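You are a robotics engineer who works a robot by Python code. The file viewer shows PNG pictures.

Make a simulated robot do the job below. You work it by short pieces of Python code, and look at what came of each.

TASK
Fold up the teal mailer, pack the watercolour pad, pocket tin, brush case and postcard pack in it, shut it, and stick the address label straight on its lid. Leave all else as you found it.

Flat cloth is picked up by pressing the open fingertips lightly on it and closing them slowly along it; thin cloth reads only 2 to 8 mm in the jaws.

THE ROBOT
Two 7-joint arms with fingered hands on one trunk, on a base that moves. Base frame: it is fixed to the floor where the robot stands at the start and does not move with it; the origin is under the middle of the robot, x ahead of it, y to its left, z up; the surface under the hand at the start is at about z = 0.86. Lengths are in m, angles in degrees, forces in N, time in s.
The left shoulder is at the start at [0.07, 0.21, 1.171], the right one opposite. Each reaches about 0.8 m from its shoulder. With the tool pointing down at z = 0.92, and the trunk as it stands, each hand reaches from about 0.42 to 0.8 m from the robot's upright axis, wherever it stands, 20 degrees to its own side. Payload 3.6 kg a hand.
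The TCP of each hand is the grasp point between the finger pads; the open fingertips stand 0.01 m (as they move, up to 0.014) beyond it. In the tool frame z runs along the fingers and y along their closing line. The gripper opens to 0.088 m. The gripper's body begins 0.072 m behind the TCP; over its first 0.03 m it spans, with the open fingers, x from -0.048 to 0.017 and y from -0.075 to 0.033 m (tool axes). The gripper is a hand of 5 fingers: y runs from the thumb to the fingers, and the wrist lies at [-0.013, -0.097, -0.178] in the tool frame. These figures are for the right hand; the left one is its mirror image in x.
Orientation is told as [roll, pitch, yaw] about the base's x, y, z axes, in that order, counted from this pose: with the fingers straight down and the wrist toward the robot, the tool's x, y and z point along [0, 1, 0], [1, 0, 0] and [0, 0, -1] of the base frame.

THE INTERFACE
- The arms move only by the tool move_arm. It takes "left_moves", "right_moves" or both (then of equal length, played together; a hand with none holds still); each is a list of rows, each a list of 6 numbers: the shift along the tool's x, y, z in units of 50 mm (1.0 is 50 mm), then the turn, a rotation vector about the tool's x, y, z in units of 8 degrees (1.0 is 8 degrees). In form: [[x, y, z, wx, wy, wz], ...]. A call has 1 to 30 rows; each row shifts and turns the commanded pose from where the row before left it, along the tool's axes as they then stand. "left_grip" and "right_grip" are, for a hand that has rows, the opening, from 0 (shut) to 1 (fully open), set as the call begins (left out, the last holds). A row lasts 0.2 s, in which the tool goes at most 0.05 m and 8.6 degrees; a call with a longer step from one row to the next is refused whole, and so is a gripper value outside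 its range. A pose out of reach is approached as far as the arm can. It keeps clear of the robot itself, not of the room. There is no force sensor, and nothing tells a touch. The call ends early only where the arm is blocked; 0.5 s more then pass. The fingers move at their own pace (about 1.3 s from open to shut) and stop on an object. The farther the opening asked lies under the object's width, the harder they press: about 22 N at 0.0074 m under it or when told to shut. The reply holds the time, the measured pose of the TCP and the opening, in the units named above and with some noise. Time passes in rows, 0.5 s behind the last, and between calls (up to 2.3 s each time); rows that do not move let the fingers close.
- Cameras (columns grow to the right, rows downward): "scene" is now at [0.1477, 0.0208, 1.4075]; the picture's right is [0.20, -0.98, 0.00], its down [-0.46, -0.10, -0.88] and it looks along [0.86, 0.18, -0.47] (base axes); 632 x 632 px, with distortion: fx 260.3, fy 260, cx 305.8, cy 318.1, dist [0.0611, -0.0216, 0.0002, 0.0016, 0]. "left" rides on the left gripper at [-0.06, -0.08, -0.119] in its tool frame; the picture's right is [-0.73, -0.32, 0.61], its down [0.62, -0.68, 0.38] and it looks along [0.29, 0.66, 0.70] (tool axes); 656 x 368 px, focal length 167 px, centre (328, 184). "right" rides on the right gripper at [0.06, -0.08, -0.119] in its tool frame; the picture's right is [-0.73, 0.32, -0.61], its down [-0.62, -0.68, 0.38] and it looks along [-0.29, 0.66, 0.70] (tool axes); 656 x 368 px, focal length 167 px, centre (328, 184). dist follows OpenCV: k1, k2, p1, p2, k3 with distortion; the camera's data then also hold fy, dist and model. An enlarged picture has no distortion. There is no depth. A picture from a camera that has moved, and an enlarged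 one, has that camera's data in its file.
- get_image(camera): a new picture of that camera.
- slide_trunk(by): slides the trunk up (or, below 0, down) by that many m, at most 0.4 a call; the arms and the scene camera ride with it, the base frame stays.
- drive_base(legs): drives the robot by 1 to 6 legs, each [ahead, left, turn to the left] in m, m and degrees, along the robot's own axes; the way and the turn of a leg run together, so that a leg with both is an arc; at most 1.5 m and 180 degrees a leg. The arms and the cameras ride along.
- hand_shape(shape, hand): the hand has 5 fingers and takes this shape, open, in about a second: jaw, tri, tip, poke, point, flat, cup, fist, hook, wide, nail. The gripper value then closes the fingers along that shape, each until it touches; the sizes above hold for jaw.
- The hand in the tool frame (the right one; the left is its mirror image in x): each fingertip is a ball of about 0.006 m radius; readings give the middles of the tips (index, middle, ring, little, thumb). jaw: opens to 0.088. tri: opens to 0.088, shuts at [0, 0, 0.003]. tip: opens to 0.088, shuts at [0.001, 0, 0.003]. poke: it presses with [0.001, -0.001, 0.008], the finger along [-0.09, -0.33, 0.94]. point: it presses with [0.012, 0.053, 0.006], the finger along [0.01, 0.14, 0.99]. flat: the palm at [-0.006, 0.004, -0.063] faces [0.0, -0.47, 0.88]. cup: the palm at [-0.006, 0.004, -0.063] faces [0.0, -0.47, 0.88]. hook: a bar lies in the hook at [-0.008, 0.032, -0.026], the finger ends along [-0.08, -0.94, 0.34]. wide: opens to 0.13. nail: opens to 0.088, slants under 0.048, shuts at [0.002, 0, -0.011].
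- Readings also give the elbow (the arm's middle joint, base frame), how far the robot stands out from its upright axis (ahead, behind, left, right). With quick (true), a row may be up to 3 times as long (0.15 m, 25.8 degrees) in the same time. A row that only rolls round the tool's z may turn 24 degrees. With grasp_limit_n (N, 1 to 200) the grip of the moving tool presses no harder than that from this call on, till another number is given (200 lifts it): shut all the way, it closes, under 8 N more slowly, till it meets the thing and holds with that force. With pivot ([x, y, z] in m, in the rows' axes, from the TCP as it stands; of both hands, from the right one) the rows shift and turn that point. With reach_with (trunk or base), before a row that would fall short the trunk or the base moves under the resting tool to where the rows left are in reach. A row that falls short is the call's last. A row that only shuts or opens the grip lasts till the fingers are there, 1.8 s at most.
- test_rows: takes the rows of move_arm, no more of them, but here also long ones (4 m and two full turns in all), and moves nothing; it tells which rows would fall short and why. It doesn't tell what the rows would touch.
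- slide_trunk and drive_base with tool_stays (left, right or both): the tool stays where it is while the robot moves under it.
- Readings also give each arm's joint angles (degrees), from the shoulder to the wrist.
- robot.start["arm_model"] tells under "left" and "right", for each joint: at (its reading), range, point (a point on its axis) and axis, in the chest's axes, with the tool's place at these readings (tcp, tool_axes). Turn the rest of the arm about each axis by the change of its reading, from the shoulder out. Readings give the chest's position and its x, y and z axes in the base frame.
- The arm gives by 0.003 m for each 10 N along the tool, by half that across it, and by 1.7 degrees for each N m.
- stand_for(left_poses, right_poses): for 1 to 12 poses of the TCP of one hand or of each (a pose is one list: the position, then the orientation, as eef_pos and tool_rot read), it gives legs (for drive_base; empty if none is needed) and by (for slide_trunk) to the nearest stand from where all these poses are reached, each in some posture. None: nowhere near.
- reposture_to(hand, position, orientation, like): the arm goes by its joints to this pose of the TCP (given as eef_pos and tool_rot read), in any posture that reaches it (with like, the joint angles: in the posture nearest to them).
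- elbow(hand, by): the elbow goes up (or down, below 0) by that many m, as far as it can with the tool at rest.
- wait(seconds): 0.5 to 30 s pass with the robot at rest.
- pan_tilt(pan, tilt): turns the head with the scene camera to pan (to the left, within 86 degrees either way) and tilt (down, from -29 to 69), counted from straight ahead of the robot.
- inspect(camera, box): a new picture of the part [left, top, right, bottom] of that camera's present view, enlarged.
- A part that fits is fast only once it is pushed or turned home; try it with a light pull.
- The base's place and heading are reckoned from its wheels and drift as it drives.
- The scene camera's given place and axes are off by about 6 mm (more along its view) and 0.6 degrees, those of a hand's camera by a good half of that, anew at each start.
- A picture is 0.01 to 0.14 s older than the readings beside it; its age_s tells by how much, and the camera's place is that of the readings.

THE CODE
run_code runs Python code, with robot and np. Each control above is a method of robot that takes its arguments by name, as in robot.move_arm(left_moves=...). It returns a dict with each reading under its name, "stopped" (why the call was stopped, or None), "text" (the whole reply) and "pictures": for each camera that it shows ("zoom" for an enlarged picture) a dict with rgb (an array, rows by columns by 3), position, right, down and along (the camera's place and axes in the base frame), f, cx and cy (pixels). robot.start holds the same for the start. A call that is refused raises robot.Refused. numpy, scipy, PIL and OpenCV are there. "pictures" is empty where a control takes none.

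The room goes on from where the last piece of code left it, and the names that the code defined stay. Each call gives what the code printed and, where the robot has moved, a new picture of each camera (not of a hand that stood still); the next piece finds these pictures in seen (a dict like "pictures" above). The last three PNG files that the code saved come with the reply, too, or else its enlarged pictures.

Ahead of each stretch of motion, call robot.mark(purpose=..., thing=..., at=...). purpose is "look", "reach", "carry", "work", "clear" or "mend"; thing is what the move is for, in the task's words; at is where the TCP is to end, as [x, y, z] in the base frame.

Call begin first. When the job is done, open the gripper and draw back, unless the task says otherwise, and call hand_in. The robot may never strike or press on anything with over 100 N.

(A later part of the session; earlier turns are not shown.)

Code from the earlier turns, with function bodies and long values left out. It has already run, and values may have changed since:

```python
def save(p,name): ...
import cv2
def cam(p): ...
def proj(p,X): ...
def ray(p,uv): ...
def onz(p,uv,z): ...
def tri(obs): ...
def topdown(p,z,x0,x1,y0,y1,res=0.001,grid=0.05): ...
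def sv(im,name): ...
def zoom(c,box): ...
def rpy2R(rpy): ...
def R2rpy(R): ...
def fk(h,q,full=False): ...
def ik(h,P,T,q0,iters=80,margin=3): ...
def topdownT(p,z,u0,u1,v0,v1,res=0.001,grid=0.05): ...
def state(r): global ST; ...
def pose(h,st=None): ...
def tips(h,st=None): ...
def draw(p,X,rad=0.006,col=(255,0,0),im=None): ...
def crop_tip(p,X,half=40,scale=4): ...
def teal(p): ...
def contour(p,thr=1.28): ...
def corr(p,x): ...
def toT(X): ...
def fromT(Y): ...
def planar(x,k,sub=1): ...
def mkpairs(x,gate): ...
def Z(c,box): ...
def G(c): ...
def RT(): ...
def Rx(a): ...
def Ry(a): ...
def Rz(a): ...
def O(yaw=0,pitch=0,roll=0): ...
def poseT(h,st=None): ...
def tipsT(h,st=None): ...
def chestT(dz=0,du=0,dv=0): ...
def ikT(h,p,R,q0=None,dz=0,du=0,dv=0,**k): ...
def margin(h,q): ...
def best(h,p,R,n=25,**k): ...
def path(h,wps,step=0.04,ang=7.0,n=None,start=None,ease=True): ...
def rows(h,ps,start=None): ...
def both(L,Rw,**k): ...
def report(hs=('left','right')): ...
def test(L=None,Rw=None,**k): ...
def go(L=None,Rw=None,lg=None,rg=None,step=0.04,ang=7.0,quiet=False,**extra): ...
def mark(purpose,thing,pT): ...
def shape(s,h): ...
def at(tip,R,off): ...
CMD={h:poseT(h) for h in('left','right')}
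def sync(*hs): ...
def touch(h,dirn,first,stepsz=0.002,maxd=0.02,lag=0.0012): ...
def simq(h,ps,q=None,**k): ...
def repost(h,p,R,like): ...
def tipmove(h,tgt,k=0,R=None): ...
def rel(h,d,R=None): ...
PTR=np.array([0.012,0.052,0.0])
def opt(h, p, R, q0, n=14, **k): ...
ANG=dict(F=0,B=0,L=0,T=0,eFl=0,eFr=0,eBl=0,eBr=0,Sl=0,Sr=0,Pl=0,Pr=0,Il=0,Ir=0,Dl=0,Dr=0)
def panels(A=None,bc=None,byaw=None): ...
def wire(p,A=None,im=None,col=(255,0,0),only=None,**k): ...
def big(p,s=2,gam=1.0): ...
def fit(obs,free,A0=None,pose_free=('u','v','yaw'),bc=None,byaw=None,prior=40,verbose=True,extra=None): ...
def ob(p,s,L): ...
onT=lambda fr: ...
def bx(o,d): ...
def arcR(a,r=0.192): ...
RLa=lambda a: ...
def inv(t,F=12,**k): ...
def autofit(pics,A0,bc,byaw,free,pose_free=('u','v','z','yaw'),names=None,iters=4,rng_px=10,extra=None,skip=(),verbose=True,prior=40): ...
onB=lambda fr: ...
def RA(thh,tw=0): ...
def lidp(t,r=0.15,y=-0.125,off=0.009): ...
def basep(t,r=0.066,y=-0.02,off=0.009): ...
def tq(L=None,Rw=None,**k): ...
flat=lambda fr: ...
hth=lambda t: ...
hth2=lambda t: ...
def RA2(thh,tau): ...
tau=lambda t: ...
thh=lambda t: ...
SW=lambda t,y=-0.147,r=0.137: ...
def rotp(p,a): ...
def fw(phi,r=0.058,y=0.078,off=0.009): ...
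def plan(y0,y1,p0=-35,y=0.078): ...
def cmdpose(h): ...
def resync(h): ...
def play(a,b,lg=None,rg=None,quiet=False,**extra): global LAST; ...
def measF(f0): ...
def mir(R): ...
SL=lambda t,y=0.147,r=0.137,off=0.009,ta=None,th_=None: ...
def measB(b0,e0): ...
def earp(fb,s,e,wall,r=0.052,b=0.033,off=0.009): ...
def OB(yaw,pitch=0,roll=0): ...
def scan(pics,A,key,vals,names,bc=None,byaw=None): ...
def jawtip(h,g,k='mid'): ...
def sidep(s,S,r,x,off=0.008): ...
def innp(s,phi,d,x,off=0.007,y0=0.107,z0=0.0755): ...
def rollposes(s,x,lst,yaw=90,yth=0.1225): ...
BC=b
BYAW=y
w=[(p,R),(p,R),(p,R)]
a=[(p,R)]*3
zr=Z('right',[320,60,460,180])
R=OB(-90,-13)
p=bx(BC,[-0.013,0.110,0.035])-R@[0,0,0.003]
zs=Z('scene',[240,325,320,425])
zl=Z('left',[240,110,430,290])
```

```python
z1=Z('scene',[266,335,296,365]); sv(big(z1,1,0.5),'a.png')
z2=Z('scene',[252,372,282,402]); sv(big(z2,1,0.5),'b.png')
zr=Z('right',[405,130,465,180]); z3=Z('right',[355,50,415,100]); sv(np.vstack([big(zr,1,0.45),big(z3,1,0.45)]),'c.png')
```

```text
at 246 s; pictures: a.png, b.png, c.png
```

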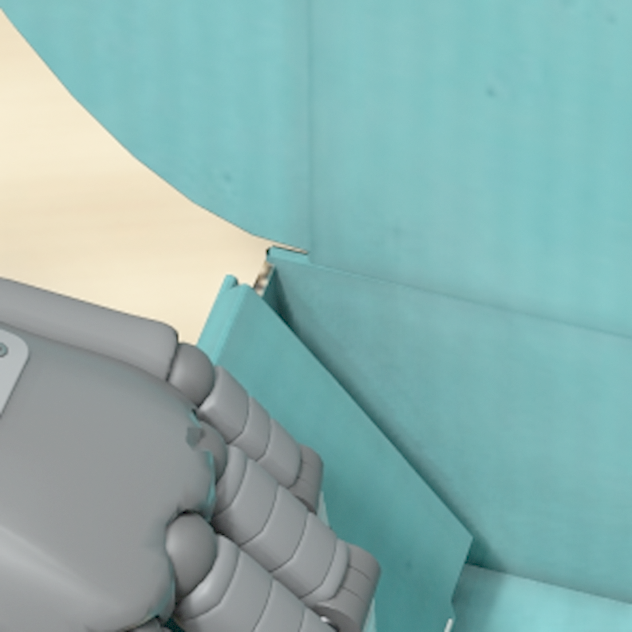

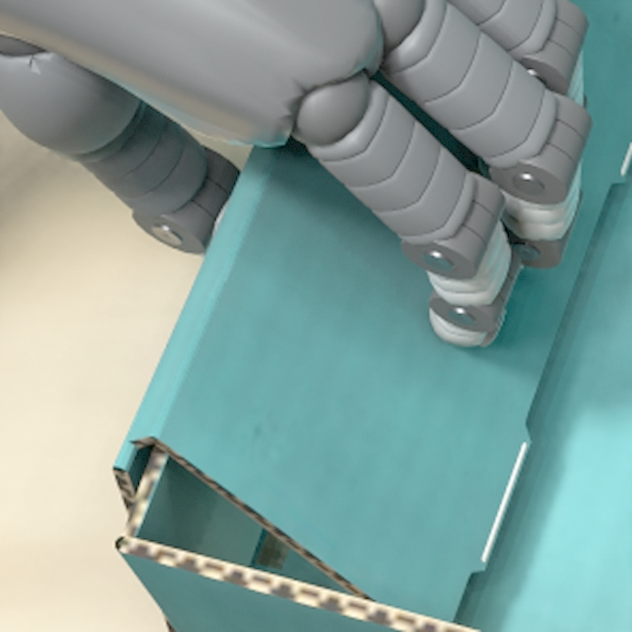

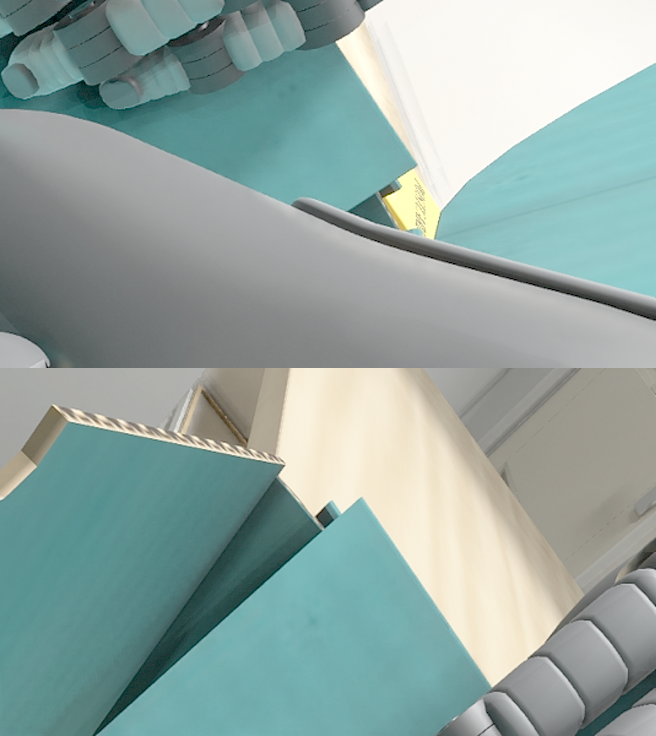

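```python
R=OB(-90,-18); g=0.45; hy=0.006+0.044*g
pth=bx(BC,[-0.013,0.1215,0.041]); p=pth-R@[0,-hy,0.002]
mark('mend','teal mailer left inner panel',p)
sync('left')
go(L=[(p,R)],lg=g,step=0.005,ang=3)
print(((tipsT('left')-BC)@Rz(BYAW)).round(3)); print(np.array(ST['left_fingertips']))
zz=Z('scene',[180,270,440,460]); pr=G('right')
res=autofit([zz,pr],{**ANG,'Sl':88,'Pl':55,'Il':75,'F':79,'B':82},BC,BYAW,['Il','F','B'],pose_free=('u','v','yaw'),iters=5,rng_px=10)
zs=Z('scene',[240,325,320,425]); sv(big(zs,1,0.6),'a.png'); sv(wire(zz,res[0],bc=res[1],byaw=res[2]),'b.png')
A,b,y=res; BC=b; BYAW=y; ANG.update(A)
h0=tipsT('right')[0]; Rf=O(52,0)
wr=[at([h0[0],h0[1],0.885],CMD['right'][1],PTR)+(0.02,),at(bx(BC,[-0.04,0.0,0.095]),O(72,0),PTR),at(bx(BC,[-0.102,0.06,0.10]),O(55,0),PTR),at(bx(BC,[-0.104,0.075,0.063]),Rf,PTR)+(0.025,)]
wp=[at(bx(BC,[-0.0785,0.075,0.063]),Rf,PTR)+(0.008,)]
print(tq(Rw=wr+wp)); q=simq('right',path('right',wr+wp))
```

```text
NOTE ["left joints allow a turn about the tool's z of: [60.0, -250.0]"]
left p [ 0.5907 -0.3272  0.906 ] err mm [ 3.9  3.7 -4.9] rot [ 0.7 -0.1 -0. ] w 0.0425 q [65, 32, -97, 72, -43, 55, 82] elb [ 0.46 -0.02  1.18]
[[-0.016  0.072  0.052]
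 [-0.002  0.071  0.052]
 [ 0.012  0.075  0.055]
 [ 0.024  0.081  0.064]
 [-0.012  0.123  0.037]]
[[-0.005   0.0309  0.0032]
 [ 0.0089  0.0317  0.0036]
 [ 0.0224  0.029   0.    ]
 [ 0.0346  0.0262 -0.0104]
 [-0.001  -0.0227  0.0022]]
{'Il': 81.5, 'F': 80.2, 'B': 81.8} [ 0.5636 -0.4262  0.86  ] -21.41 n 287 med 1.06
  T 12 every row is in reach
True
0 [  67   44 -106   93  104  -32  -56] 0.0 [ 0.39 -0.78  1.2 ]
3 [  82   49 -114  117   73  -29   -4] 0.0 [ 0.39 -0.8   1.26]
6 [  65   38 -102  128   30  -54   48] 0.0 [ 0.41 -0.75  1.19]
9 [  62   35 -103  122   27  -52   50] 0.0 [ 0.41 -0.74  1.17]
11 [  63   36 -103  120   29  -50   48] 0.0 [ 0.41 -0.74  1.18]
at 248 s; pictures: scene, left, a.png, b.png
```

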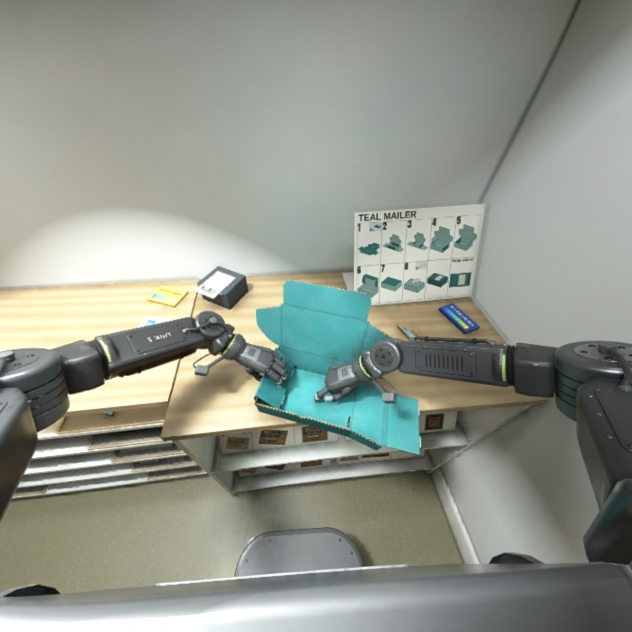

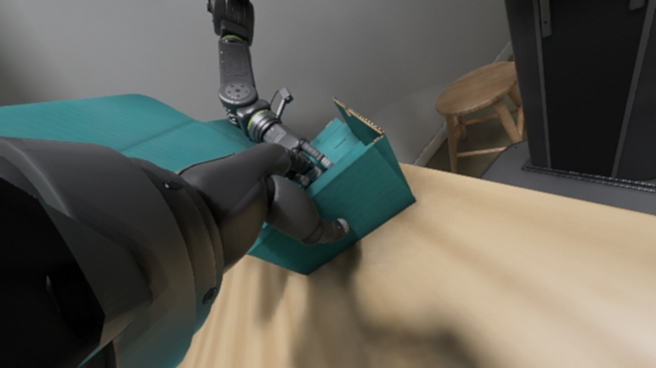

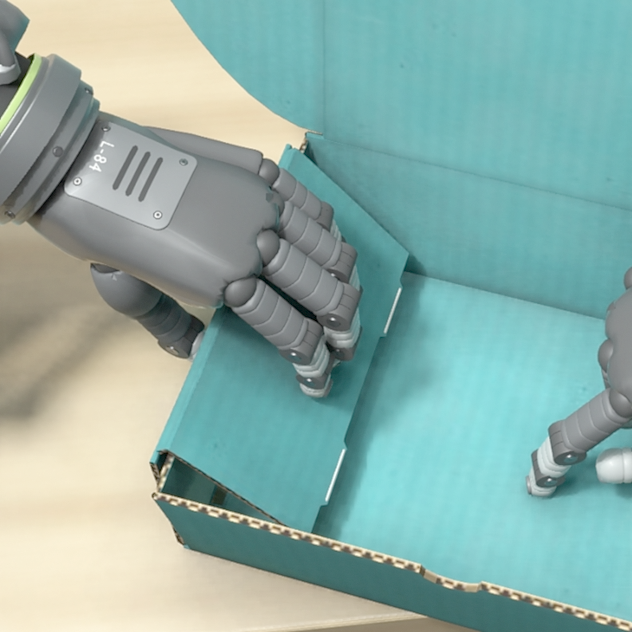

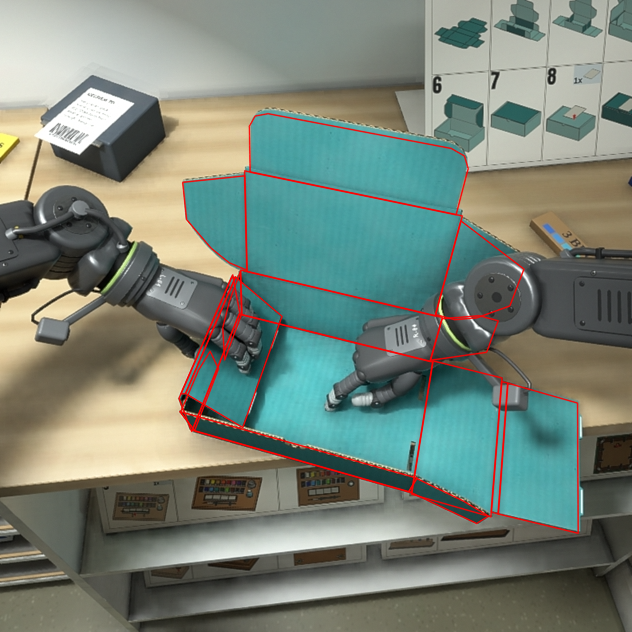

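```python
old=CMD['left']; resync('left'); print((CMD['left'][0]-old[0])*1e3); report(['left'])
R=OB(-90,-18); g=0.52
pth=bx(BC,[-0.012,0.1215,0.040]); p=pth-R@[0,-0.0275,0.002]
print((p-CMD['left'][0])@Rz(BYAW))
mark('mend','teal mailer front wall',wr[-1][0])
go(L=[(p,R)],lg=g,step=0.005)
print(((tipsT('left')-BC)@Rz(BYAW)).round(3)); print(np.array(ST['left_fingertips']))
go(Rw=wr,step=0.035)
print(((tipsT('right')-BC)@Rz(BYAW)).round(3)[0])
zs=Z('scene',[240,325,340,425]); sv(big(zs,1,0.6),'a.png'); sv(wire(zs),'b.png')
```

```text
[ 4.8774  5.4203 -5.3582]
left p [ 0.5907 -0.3272  0.906 ] err mm [-1.  -1.7  0.5] rot [0. 0. 0.] w 0.0425 q [65, 32, -97, 72, -43, 55, 82] elb [ 0.46 -0.02  1.18]
[-0.0015 -0.0081  0.0049]
NOTE ["left joints allow a turn about the tool's z of: [260.0, -250.0]"]
left p [ 0.5877 -0.3345  0.9112] err mm [ 0.3 -2.   0.8] rot [ 0.1 -0.3  0.1] w 0.048 q [65, 32, -97, 74, -43, 54, 83] elb [ 0.46 -0.03  1.18]
[[-0.017  0.061  0.057]
 [-0.003  0.061  0.058]
 [ 0.012  0.065  0.061]
 [ 0.024  0.069  0.07 ]
 [-0.011  0.121  0.04 ]]
[[-0.0061  0.0333  0.0042]
 [ 0.0082  0.0333  0.0034]
 [ 0.0232  0.0307 -0.0001]
 [ 0.0346  0.0296 -0.0098]
 [-0.0001 -0.0286  0.0028]]
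NOTE ["right joints allow a turn about the tool's z of: [30.0, -40.0]"]
right p [ 0.4696 -0.3669  0.921 ] err mm [-1.9 -0.2 -2. ] rot [-0.1 -0.   0.4] w 0.0 q [59, 36, -101, 124, 25, -55, 50] elb [ 0.4  -0.74  1.16]
[-0.106  0.074  0.061]
at 252 s; pictures: scene, right, left, a.png, b.png
```

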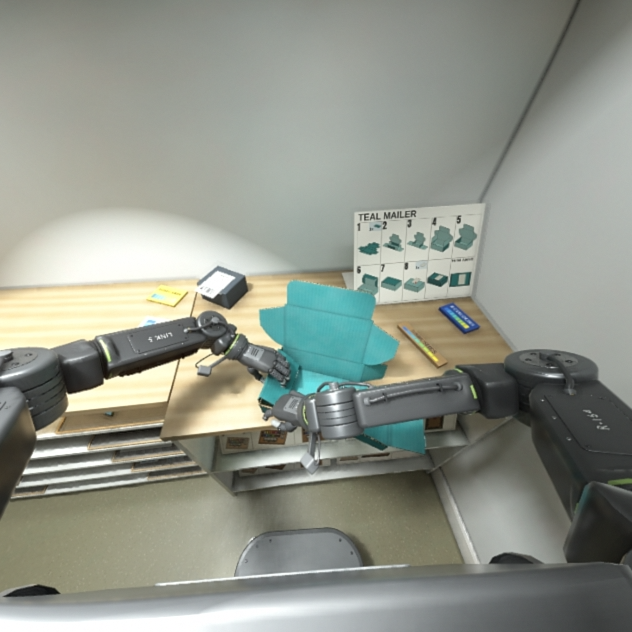

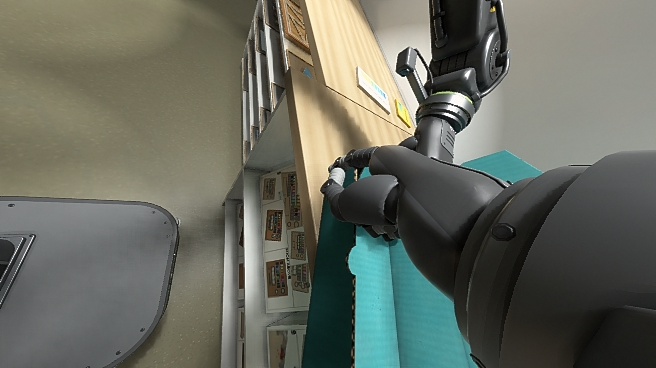

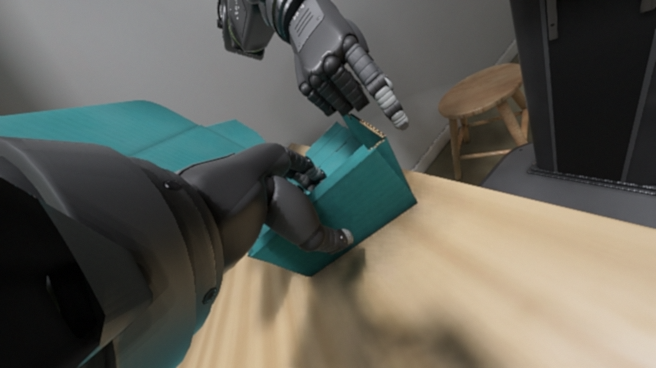

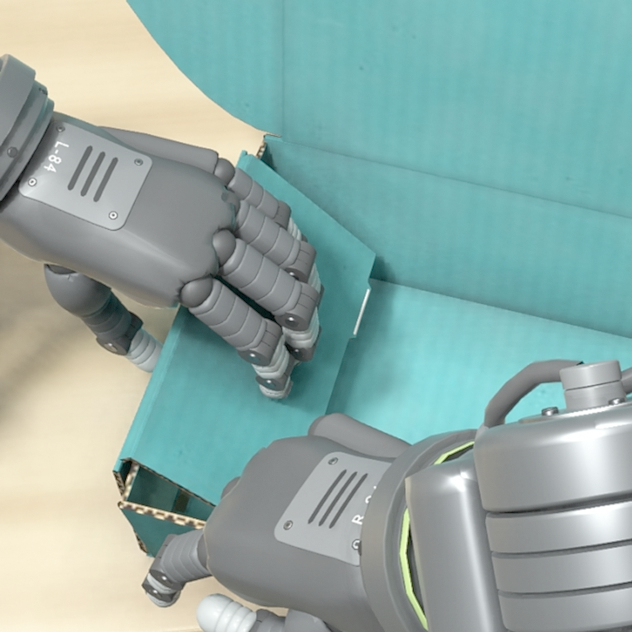

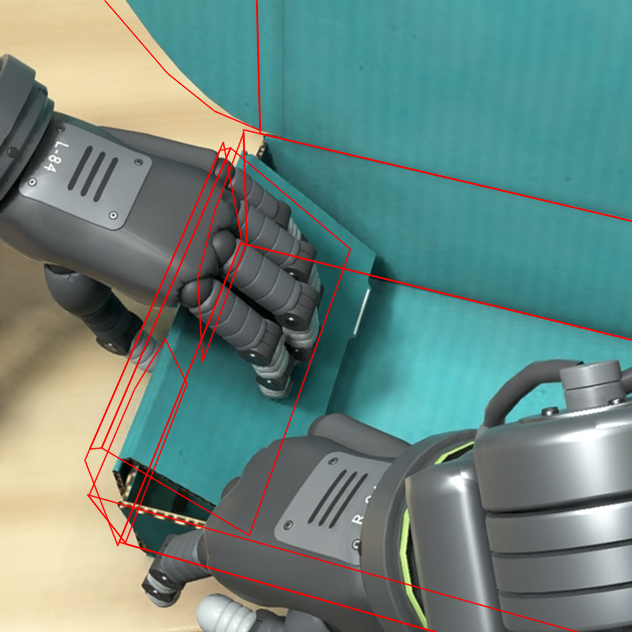

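```python
zz=Z('scene',[180,270,440,460]); pl=G('left'); zl=Z('left',[230,90,450,300])
res=autofit([zz,zl],{**ANG,'Sl':82,'Pl':50,'Il':92},bx(BC,[0,-0.009,0]),BYAW,['Sl','Il','F','B'],pose_free=('u','v','yaw'),iters=5,rng_px=8)
sv(wire(zs,res[0],bc=res[1],byaw=res[2]),'a.png'); sv(wire(zl,res[0],im=big(zl,1,0.6),bc=res[1],byaw=res[2]),'b.png')
print(((tipsT('left')-res[1])@Rz(res[2])).round(3)); print(((tipsT('right')-res[1])@Rz(res[2])).round(3)[0])
z2=Z('scene',[248,380,288,420]); sv(big(z2,1,0.5),'c.png')
```

```text
{'Sl': 86.5, 'Il': 105.5, 'F': 82.0, 'B': 79.9} [ 0.56   -0.4371  0.86  ] -20.13 n 293 med 0.53
[[-0.016  0.077  0.056]
 [-0.001  0.077  0.056]
 [ 0.012  0.078  0.059]
 [ 0.025  0.079  0.069]
 [-0.009  0.132  0.04 ]]
[-0.105  0.088  0.061]
at 252 s; pictures: a.png, b.png, c.png
```

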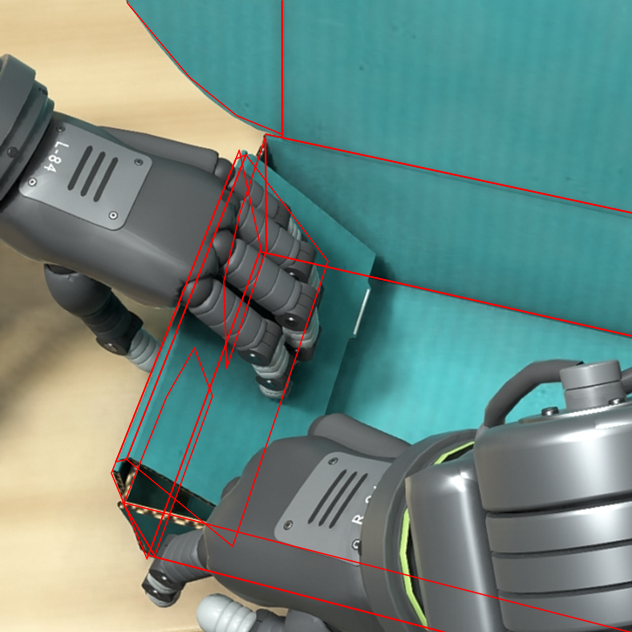

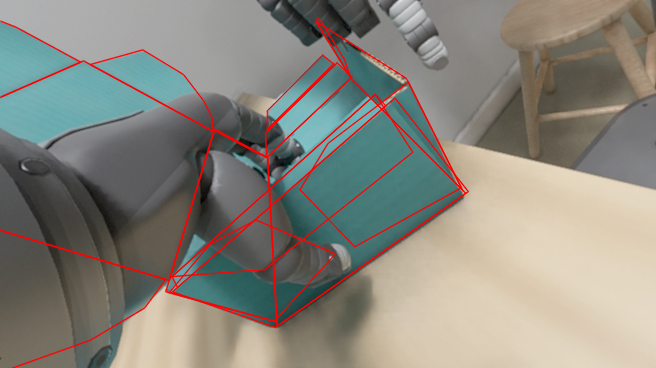

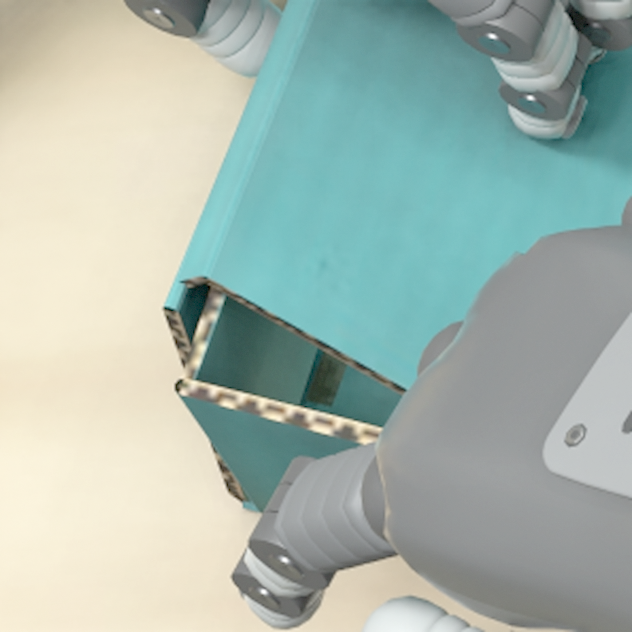

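```python
A,b,y=res; BC=b; BYAW=y; ANG.update(A); ANG['Il']=88; ANG['F']=80
R=OB(-90,-18); pth=bx(BC,[-0.009,0.1222,0.040]); p=pth-R@[0,-0.0245,0.002]
print((p-CMD['left'][0])@Rz(BYAW))
Rf=CMD['right'][1]
go(L=[(p,R)],Rw=[at(bx(BC,[-0.093,0.088,0.063]),Rf,PTR)],lg=0.42,step=0.006)
print(((tipsT('left')-BC)@Rz(BYAW)).round(3)); print(np.array(ST['left_fingertips']))
go(Rw=[at(bx(BC,[-0.078,0.088,0.063]),Rf,PTR)],step=0.004)
report(['left'])
print(((tipsT('right')-BC)@Rz(BYAW)).round(3)[0]); print(np.array(ST['left_fingertips']))
zs=Z('scene',[240,325,340,425]); sv(wire(zs,{'F':90},im=big(zs,1,0.6)),'a.png'); zl=Z('left',[230,90,450,300]); sv(wire(zl,{'F':90},im=big(zl,1,0.6)),'b.png')
```

```text
[ 0.0013 -0.0082 -0.0009]
NOTE ["left joints allow a turn about the tool's z of: [260.0, -240.0]", "right joints allow a turn about the tool's z of: [30.0, -40.0]"]
left p [ 0.5858 -0.3421  0.9098] err mm [-0.1 -1.5  0.3] rot [0.2 0.2 0.3] w 0.0331 q [65, 32, -97, 75, -43, 52, 84] elb [ 0.46 -0.02  1.18]
right p [ 0.4797 -0.3711  0.9217] err mm [-0.7 -0.3 -1.3] rot [-0.1  0.1  0.4] w 0.0 q [60, 36, -101, 123, 27, -53, 48] elb [ 0.4  -0.74  1.16]
[[-0.013  0.075  0.053]
 [ 0.     0.075  0.054]
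 [ 0.014  0.075  0.057]
 [ 0.028  0.082  0.067]
 [-0.009  0.117  0.041]]
[[-0.0046  0.023   0.0044]
 [ 0.0088  0.0234  0.0035]
 [ 0.0226  0.024   0.    ]
 [ 0.0361  0.021  -0.0112]
 [-0.0003 -0.0206  0.0026]]
NOTE ["right joints allow a turn about the tool's z of: [30.0, -30.0]"]
right p [ 0.4932 -0.3768  0.9216] err mm [-1.3 -0.8 -1.4] rot [0.  0.  0.1] w 0.0806 q [61, 37, -100, 121, 29, -51, 46] elb [ 0.4  -0.74  1.17]
left p [ 0.5857 -0.3424  0.9103] err mm [-0.1 -1.8  0.8] rot [-0.   0.2  0.5] w 0.0335 q [65, 32, -97, 75, -43, 52, 84] elb [ 0.46 -0.02  1.18]
[-0.079  0.087  0.062]
[[-0.0046  0.023   0.0044]
 [ 0.0099  0.0235  0.0018]
 [ 0.0235  0.0234  0.0001]
 [ 0.0363  0.0194 -0.01  ]
 [ 0.0004 -0.0221  0.0019]]
at 255 s; pictures: scene, right, left, a.png, b.png
```

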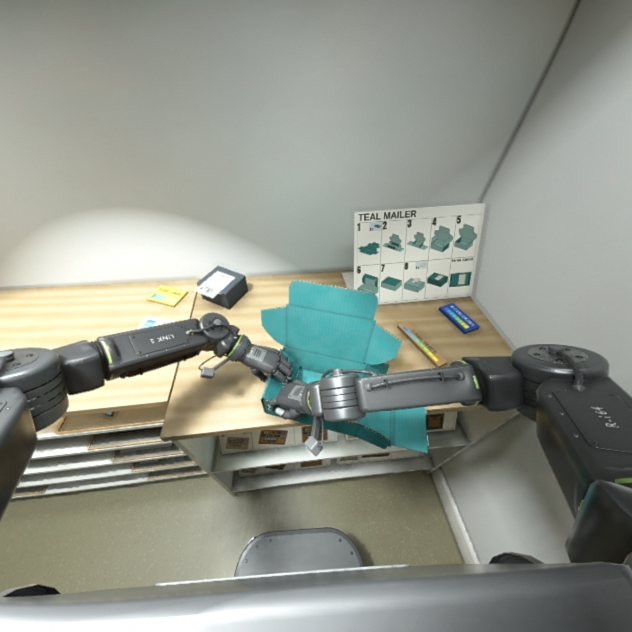

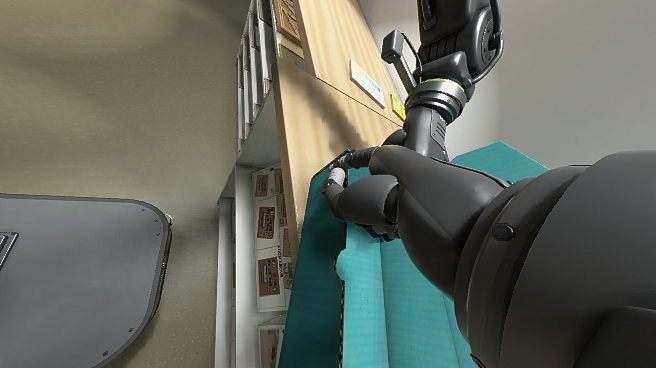

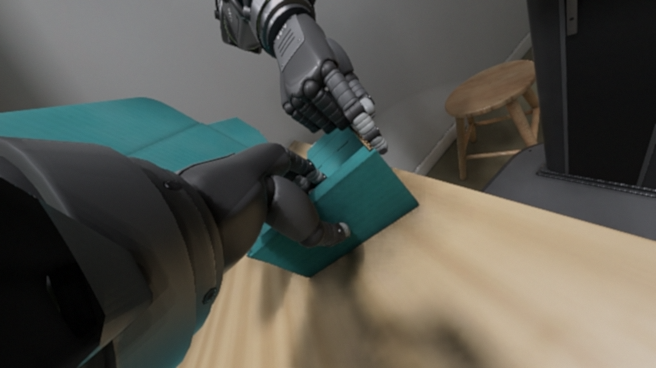

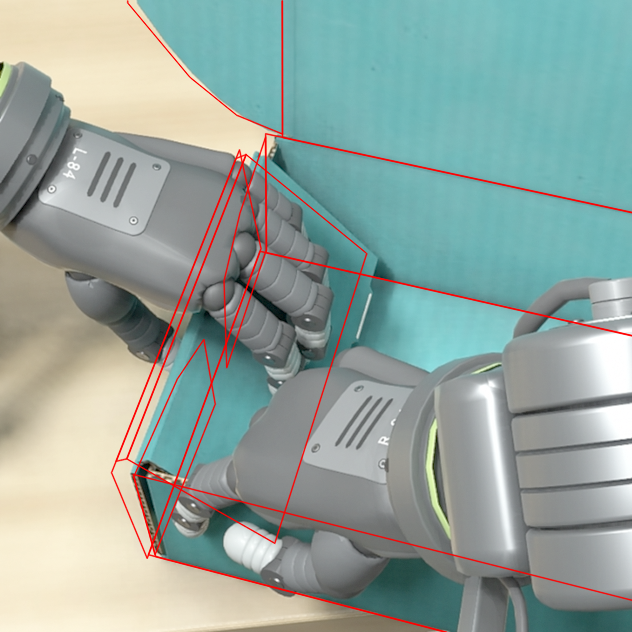

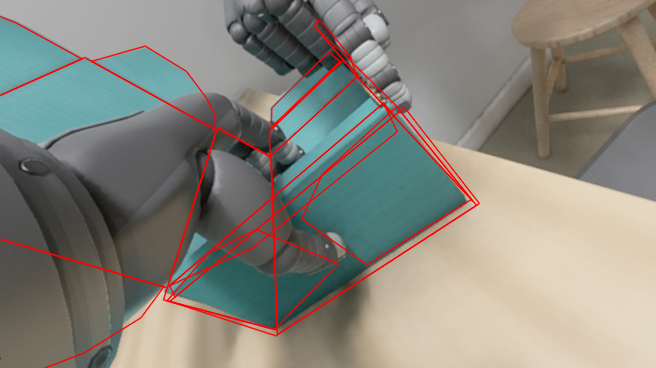

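```python
BC=bx(BC,[0,-0.004,0])
R=OB(-90,-12); p=bx(BC,[-0.009,0.108,0.039])-R@[0,0,0.003]
mark('work','teal mailer left inner panel',p)
a=path('left',[(p,R)],n=3)+[(p,R)]*2
play(a,None,lg=0.0)
print(((tipsT('left')-BC)@Rz(BYAW)).round(3)); print(np.array(ST['left_fingertips']))
zs=Z('scene',[240,325,340,425]); sv(big(zs,1,0.6),'a.png'); zl=Z('left',[230,90,450,300]); sv(big(zl,1,0.6),'b.png')
```

```text
NOTE ["left joints allow a turn about the tool's z of: [260.0, -50.0]"]
left p [ 0.587  -0.3388  0.9061] err mm [-0.5 -3.   4.2] rot [-0.3 -0.1  0.3] w 0.0238 q [68, 32, -101, 77, -47, 49, 90] elb [ 0.46 -0.03  1.19]
[[-0.014  0.086  0.047]
 [ 0.001  0.086  0.048]
 [ 0.014  0.087  0.051]
 [ 0.028  0.091  0.059]
 [-0.008  0.118  0.042]]
[[-0.0054  0.0193  0.0033]
 [ 0.009   0.0191  0.0027]
 [ 0.0224  0.0191 -0.0007]
 [ 0.036   0.0175 -0.0092]
 [ 0.0003 -0.0128  0.0012]]
at 256 s; pictures: scene, left, a.png, b.png
```

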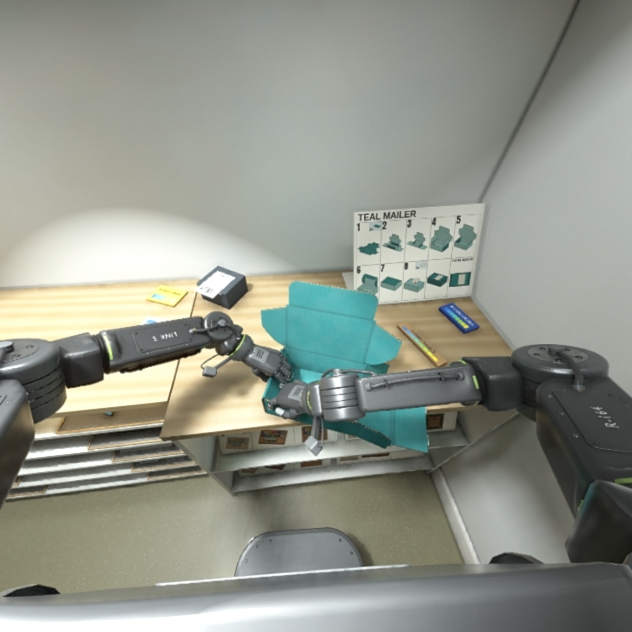

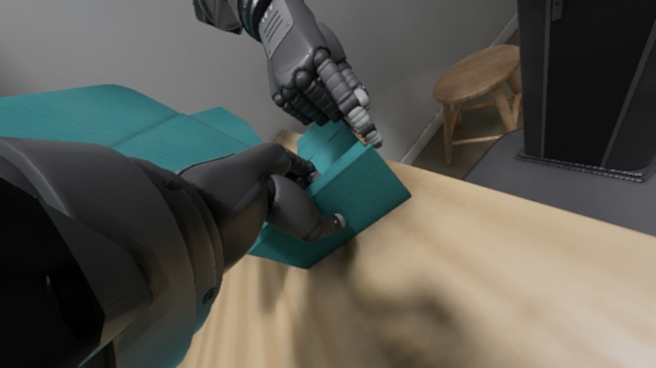

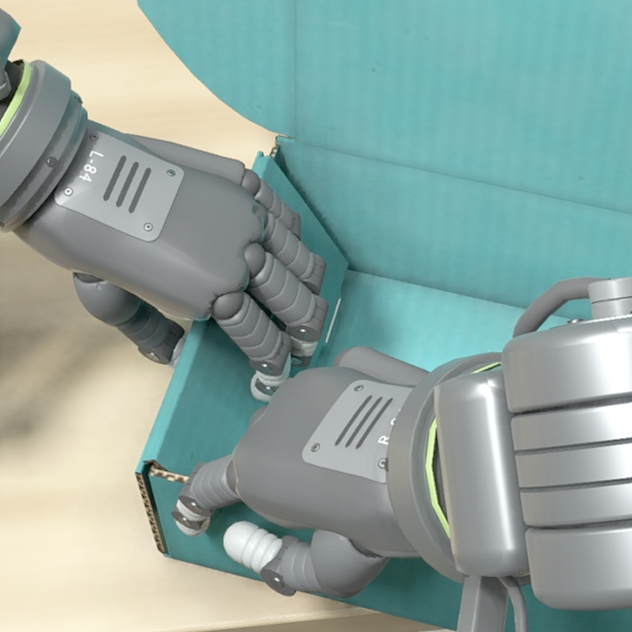

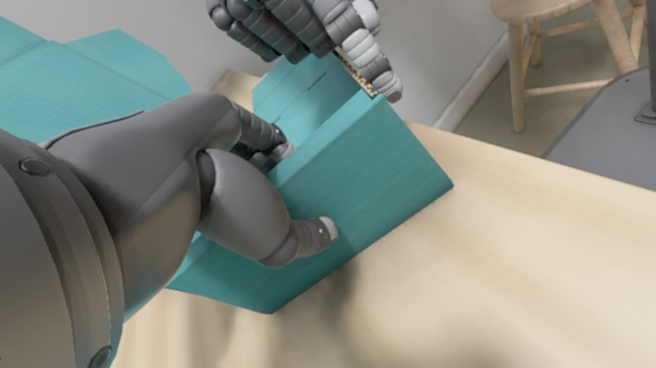

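```python
pT,RTl=poseT('left')
def ontool(p,uv,xp=0.0):
    o,d=ray(p,uv) if isinstance(ray(p,uv),tuple) else (p['position'],ray(p,uv))
    o=np.array(o)@RT(); d=np.array(d).ravel()@RT()
    ot=(o-pT)@RTl; dt=d@RTl; t=(xp-ot[0])/dt[0]; return ot+t*dt
for uv in [(215,150),(245,160),(272,185),(288,212),(292,222),(305,220),(325,217),(335,228),(300,255),(265,266),(225,250),(200,228)]:
    q_=ontool(zl,uv,0.0); print(uv,q_.round(4),((pT+RTl@q_-BC)@Rz(BYAW)).round(4))
zz=Z('scene',[180,270,440,460])
res=autofit([zz,zl],{**ANG,'Sl':91,'Pl':75,'Il':82,'F':91},BC,BYAW,['Sl','B','L'],pose_free=('u','v','yaw'),iters=5,rng_px=8)
sv(wire(zs,res[0],im=big(zs,1,0.6),bc=res[1],byaw=res[2]),'a.png'); sv(wire(zl,res[0],im=big(zl,1,0.6),bc=res[1],byaw=res[2]),'b.png')
z1=Z('scene',[270,335,310,375]); sv(big(z1,1,0.5),'c.png')
```

```text
(215, 150) [ 0.      0.0078 -0.0609] [-0.0087  0.1109  0.1072]
(245, 160) [ 0.      0.0117 -0.044 ] [-0.0086  0.1036  0.0916]
(272, 185) [-0.      0.0027 -0.0298] [-0.0086  0.1093  0.0757]
(288, 212) [ 0.     -0.0115 -0.0247] [-0.0086  0.1221  0.0678]
(292, 222) [ 0.     -0.0169 -0.0244] [-0.0086  0.1274  0.0664]
(305, 220) [ 0.     -0.0123 -0.0128] [-0.0086  0.1204  0.056 ]
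(325, 217) [ 0.     -0.0034  0.0097] [-0.0084  0.1068  0.0358]
(335, 228) [ 0.     -0.0091  0.0157] [-0.0084  0.1111  0.0288]
(300, 255) [ 0.     -0.0336 -0.0273] [-0.0087  0.1443  0.0657]
(265, 266) [ 0.     -0.0416 -0.0492] [-0.0088  0.1567  0.0853]
(225, 250) [ 0.     -0.0388 -0.0645] [-0.0089  0.1572  0.1008]
(200, 228) [ 0.     -0.0332 -0.0722] [-0.0089  0.1534  0.1096]
{'Sl': 88.2, 'B': 81.6, 'L': -0.8} [ 0.5599 -0.4437  0.86  ] -19.81 n 335 med 0.59
at 256 s; pictures: a.png, b.png, c.png
```

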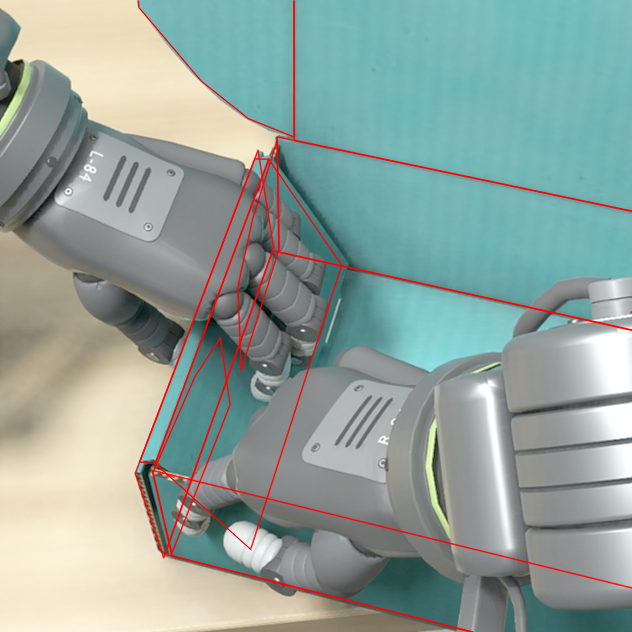

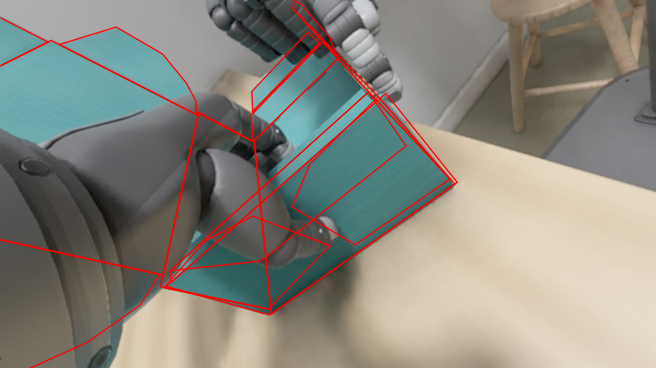

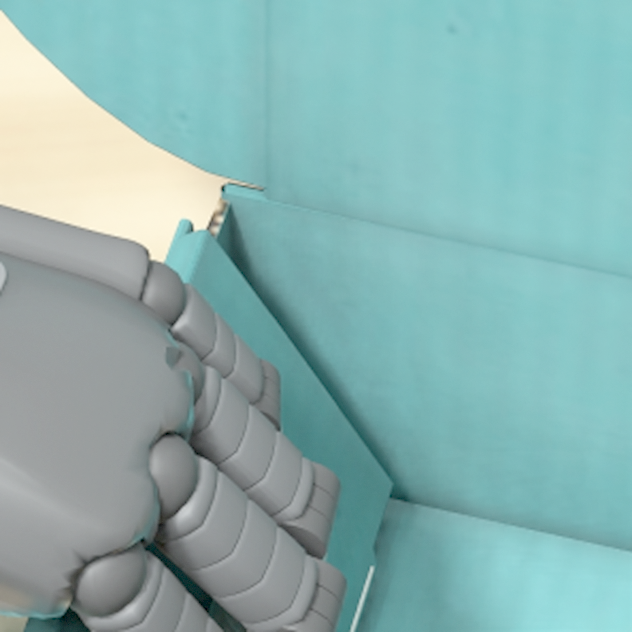

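```python
A,b,y=res; BC=b; BYAW=y; ANG.update(A)
print(((tipsT('left')-BC)@Rz(BYAW)).round(3))
R=OB(-90,-22); p=bx(BC,[-0.008,0.1205,0.040])-R@[0,-0.017,0.002]
print((p-CMD['left'][0])@Rz(BYAW))
play(path('left',[(p,R)],n=3),None,lg=0.31)
print(((tipsT('left')-BC)@Rz(BYAW)).round(3)); print(np.array(ST['left_fingertips']))
p2=bx(BC,[-0.008,0.1200,0.040])-R@[0,-0.010,0.002]
play(path('left',[(p2,R)],n=2)+[(p2,R)]*2,None,lg=0.0)
print(((tipsT('left')-BC)@Rz(BYAW)).round(3)); print(np.array(ST['left_fingertips']))
zs=Z('scene',[240,325,340,425]); sv(big(zs,1,0.6),'a.png'); zl=Z('left',[230,90,450,300]); sv(big(zl,1,0.6),'b.png')
```

```text
[[-0.015  0.088  0.047]
 [-0.001  0.089  0.048]
 [ 0.012  0.089  0.051]
 [ 0.026  0.093  0.059]
 [-0.01   0.12   0.042]]
[ 0.0025 -0.0055  0.0063]
NOTE ["left joints allow a turn about the tool's z of: [50.0, -250.0]"]
left p [ 0.5885 -0.3432  0.9086] err mm [ 0.4 -1.5  0.4] rot [ 0.1 -0.   0.2] w 0.03 q [62, 32, -94, 71, -40, 55, 80] elb [ 0.45 -0.03  1.17]
[[-0.013  0.082  0.053]
 [ 0.003  0.083  0.055]
 [ 0.017  0.085  0.056]
 [ 0.029  0.091  0.065]
 [-0.006  0.12   0.04 ]]
[[-0.0056  0.0222  0.0038]
 [ 0.0097  0.0221  0.0023]
 [ 0.0237  0.0211  0.    ]
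 [ 0.0358  0.0187 -0.0103]
 [ 0.0007 -0.0182  0.0017]]
NOTE ["left joints allow a turn about the tool's z of: [50.0, -250.0]"]
left p [ 0.5906 -0.3373  0.9047] err mm [ 0.4 -1.2 -0.9] rot [ 0.2 -0.1  0.2] w 0.0205 q [62, 32, -94, 70, -40, 55, 79] elb [ 0.45 -0.03  1.17]
[[-0.014  0.092  0.048]
 [ 0.002  0.094  0.05 ]
 [ 0.015  0.095  0.051]
 [ 0.029  0.1    0.06 ]
 [-0.007  0.121  0.039]]
[[-0.0064  0.0183  0.0038]
 [ 0.0095  0.0176  0.0017]
 [ 0.0226  0.0168 -0.0002]
 [ 0.0362  0.0156 -0.01  ]
 [-0.0002 -0.0118  0.0011]]
at 259 s; pictures: scene, left, a.png, b.png
```

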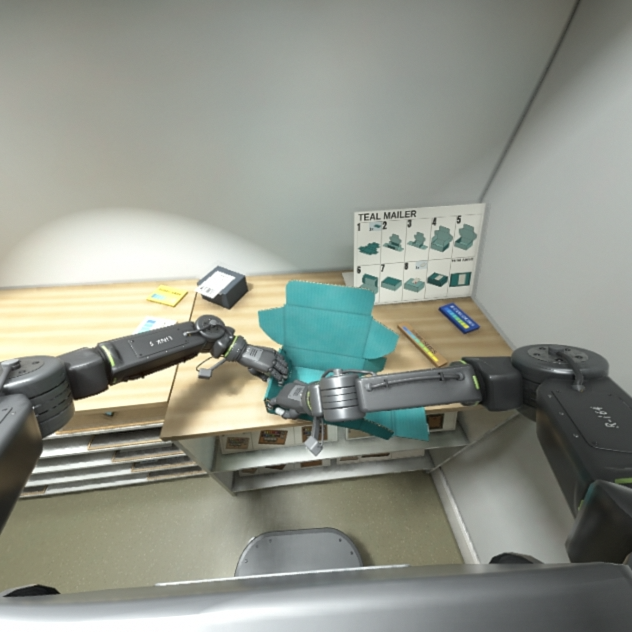

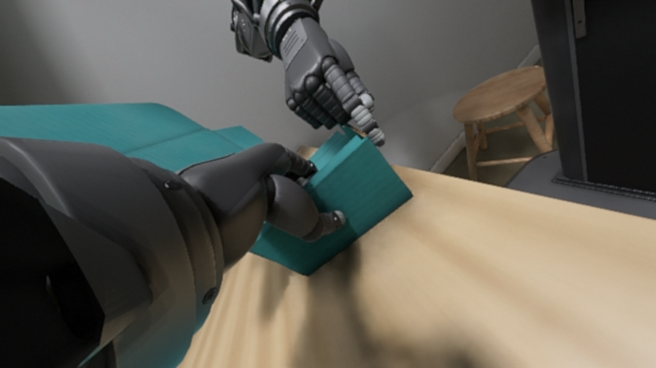

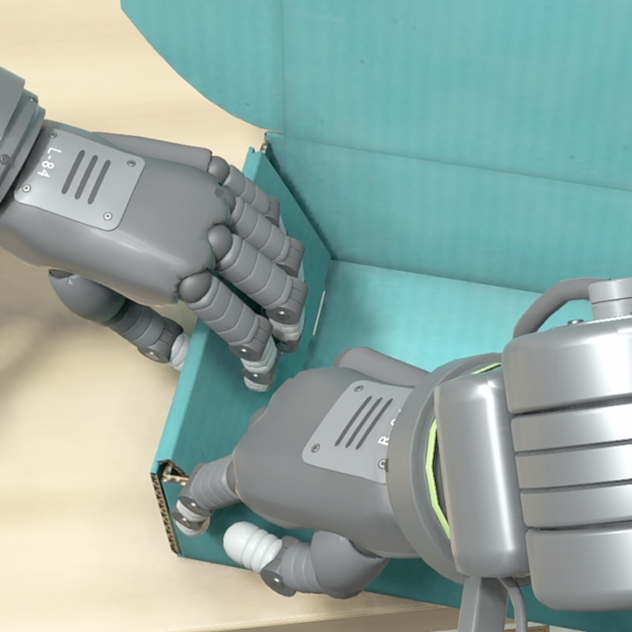

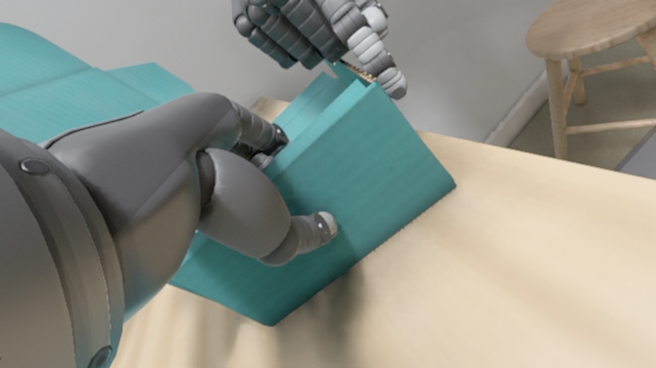

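```python
zz=Z('scene',[180,270,440,460])
res=autofit([zz,zl],{**ANG,'Sl':89,'Pl':78,'Il':86,'F':88},bx(BC,[0.008,0,0]),BYAW+4.5,['Sl','B','F'],pose_free=('u','v','yaw'),iters=5,rng_px=8)
A,b,y=res
print(((tipsT('left')-b)@Rz(y)).round(3)); print(((tipsT('right')-b)@Rz(y)).round(3)[0])
z1=Z('scene',[268,335,308,375]); im=big(z1,1,0.5)
for I_ in (76,81,86,91,96,101):
    Pn=panels({**A,'Il':I_},b,y)[0]['Il']
    for uv in proj(z1,Pn@RT().T): cv2.circle(im,tuple(uv.astype(int)),2,(255,0,0),-1)
sv(im,'c.png'); sv(wire(zs,A,im=big(zs,1,0.6),bc=b,byaw=y),'a.png')
z2=Z('scene',[252,380,292,420]); sv(big(z2,1,0.5),'b.png')
```

```text
{'Sl': 87.9, 'B': 82.3, 'F': 89.1} [ 0.5686 -0.4467  0.86  ] -15.98 n 306 med 0.61
[[-0.016  0.093  0.048]
 [-0.001  0.094  0.05 ]
 [ 0.013  0.094  0.051]
 [ 0.027  0.098  0.06 ]
 [-0.008  0.122  0.039]]
[-0.082  0.1    0.062]
at 259 s; pictures: c.png, a.png, b.png
```

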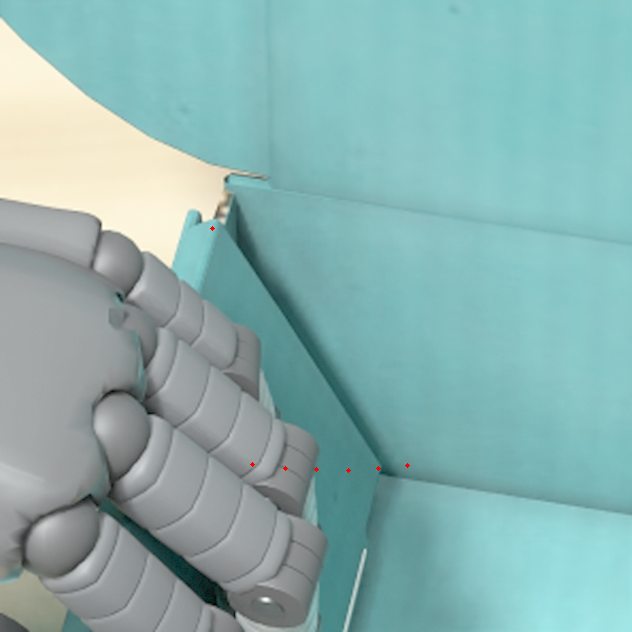

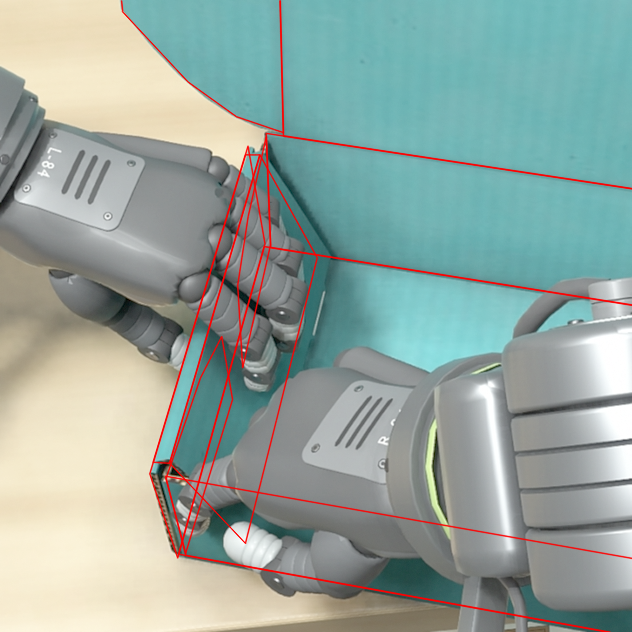

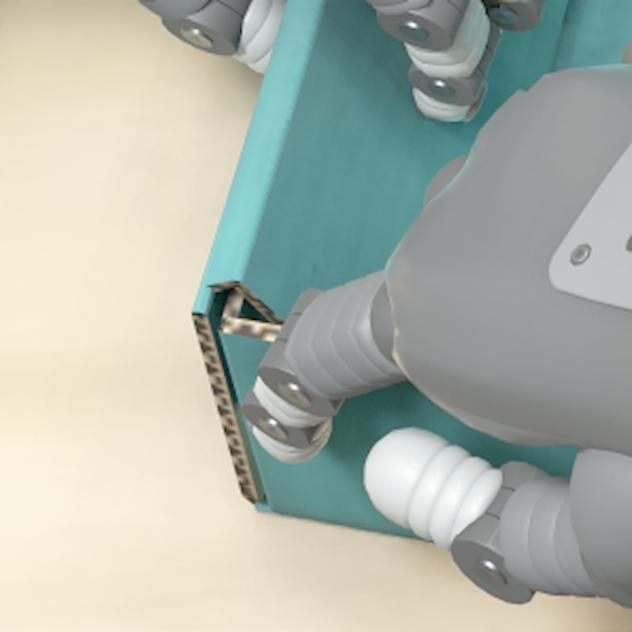

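```python
BC=b; BYAW=y; ANG.update(A)
R=CMD['left'][1]; p=CMD['left'][0]+Rz(BYAW)@[0,0.000,-0.002]
play([(p,R)]*2,None,lg=0.245)
print(((tipsT('left')-BC)@Rz(BYAW)).round(3)); print(np.array(ST['left_fingertips']))
p2=p+Rz(BYAW)@[0,0.003,-0.002]
play(path('left',[(p2,R)],n=2)+[(p2,R)]*1,None,lg=0.0)
print(((tipsT('left')-BC)@Rz(BYAW)).round(3)); print(np.array(ST['left_fingertips']))
z1=Z('scene',[268,335,308,375]); sv(big(z1,1,0.5),'a.png'); z2=Z('scene',[252,380,292,420]); sv(big(z2,1,0.5),'b.png')
```

```text
NOTE ["left joints allow a turn about the tool's z of: [50.0, -250.0]"]
left p [ 0.5904 -0.339   0.9038] err mm [ 0.3 -2.9  0.2] rot [ 0.1 -0.1  0.3] w 0.0232 q [62, 32, -94, 70, -40, 55, 79] elb [ 0.45 -0.02  1.17]
[[-0.014  0.09   0.049]
 [-0.001  0.089  0.049]
 [ 0.013  0.09   0.051]
 [ 0.027  0.096  0.059]
 [-0.009  0.121  0.038]]
[[-0.0045  0.02    0.0027]
 [ 0.0089  0.0202  0.0026]
 [ 0.0224  0.0195 -0.0004]
 [ 0.0362  0.0165 -0.0101]
 [-0.0011 -0.0127  0.0014]]
NOTE ["left joints allow a turn about the tool's z of: [50.0, -260.0]"]
left p [ 0.5901 -0.3358  0.9041] err mm [-0.9 -2.6  2.5] rot [ 0.1  0.1 -0. ] w 0.0194 q [62, 32, -94, 70, -39, 56, 78] elb [ 0.45 -0.03  1.17]
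[[-0.017  0.095  0.048]
 [-0.001  0.095  0.047]
 [ 0.012  0.096  0.051]
 [ 0.025  0.099  0.06 ]
 [-0.011  0.12   0.04 ]]
[[-0.0056  0.0183  0.0031]
 [ 0.0096  0.0167  0.0032]
 [ 0.0229  0.0168 -0.0004]
 [ 0.0361  0.0164 -0.0104]
 [-0.0015 -0.0089  0.0012]]
at 261 s; pictures: scene, a.png, b.png
```

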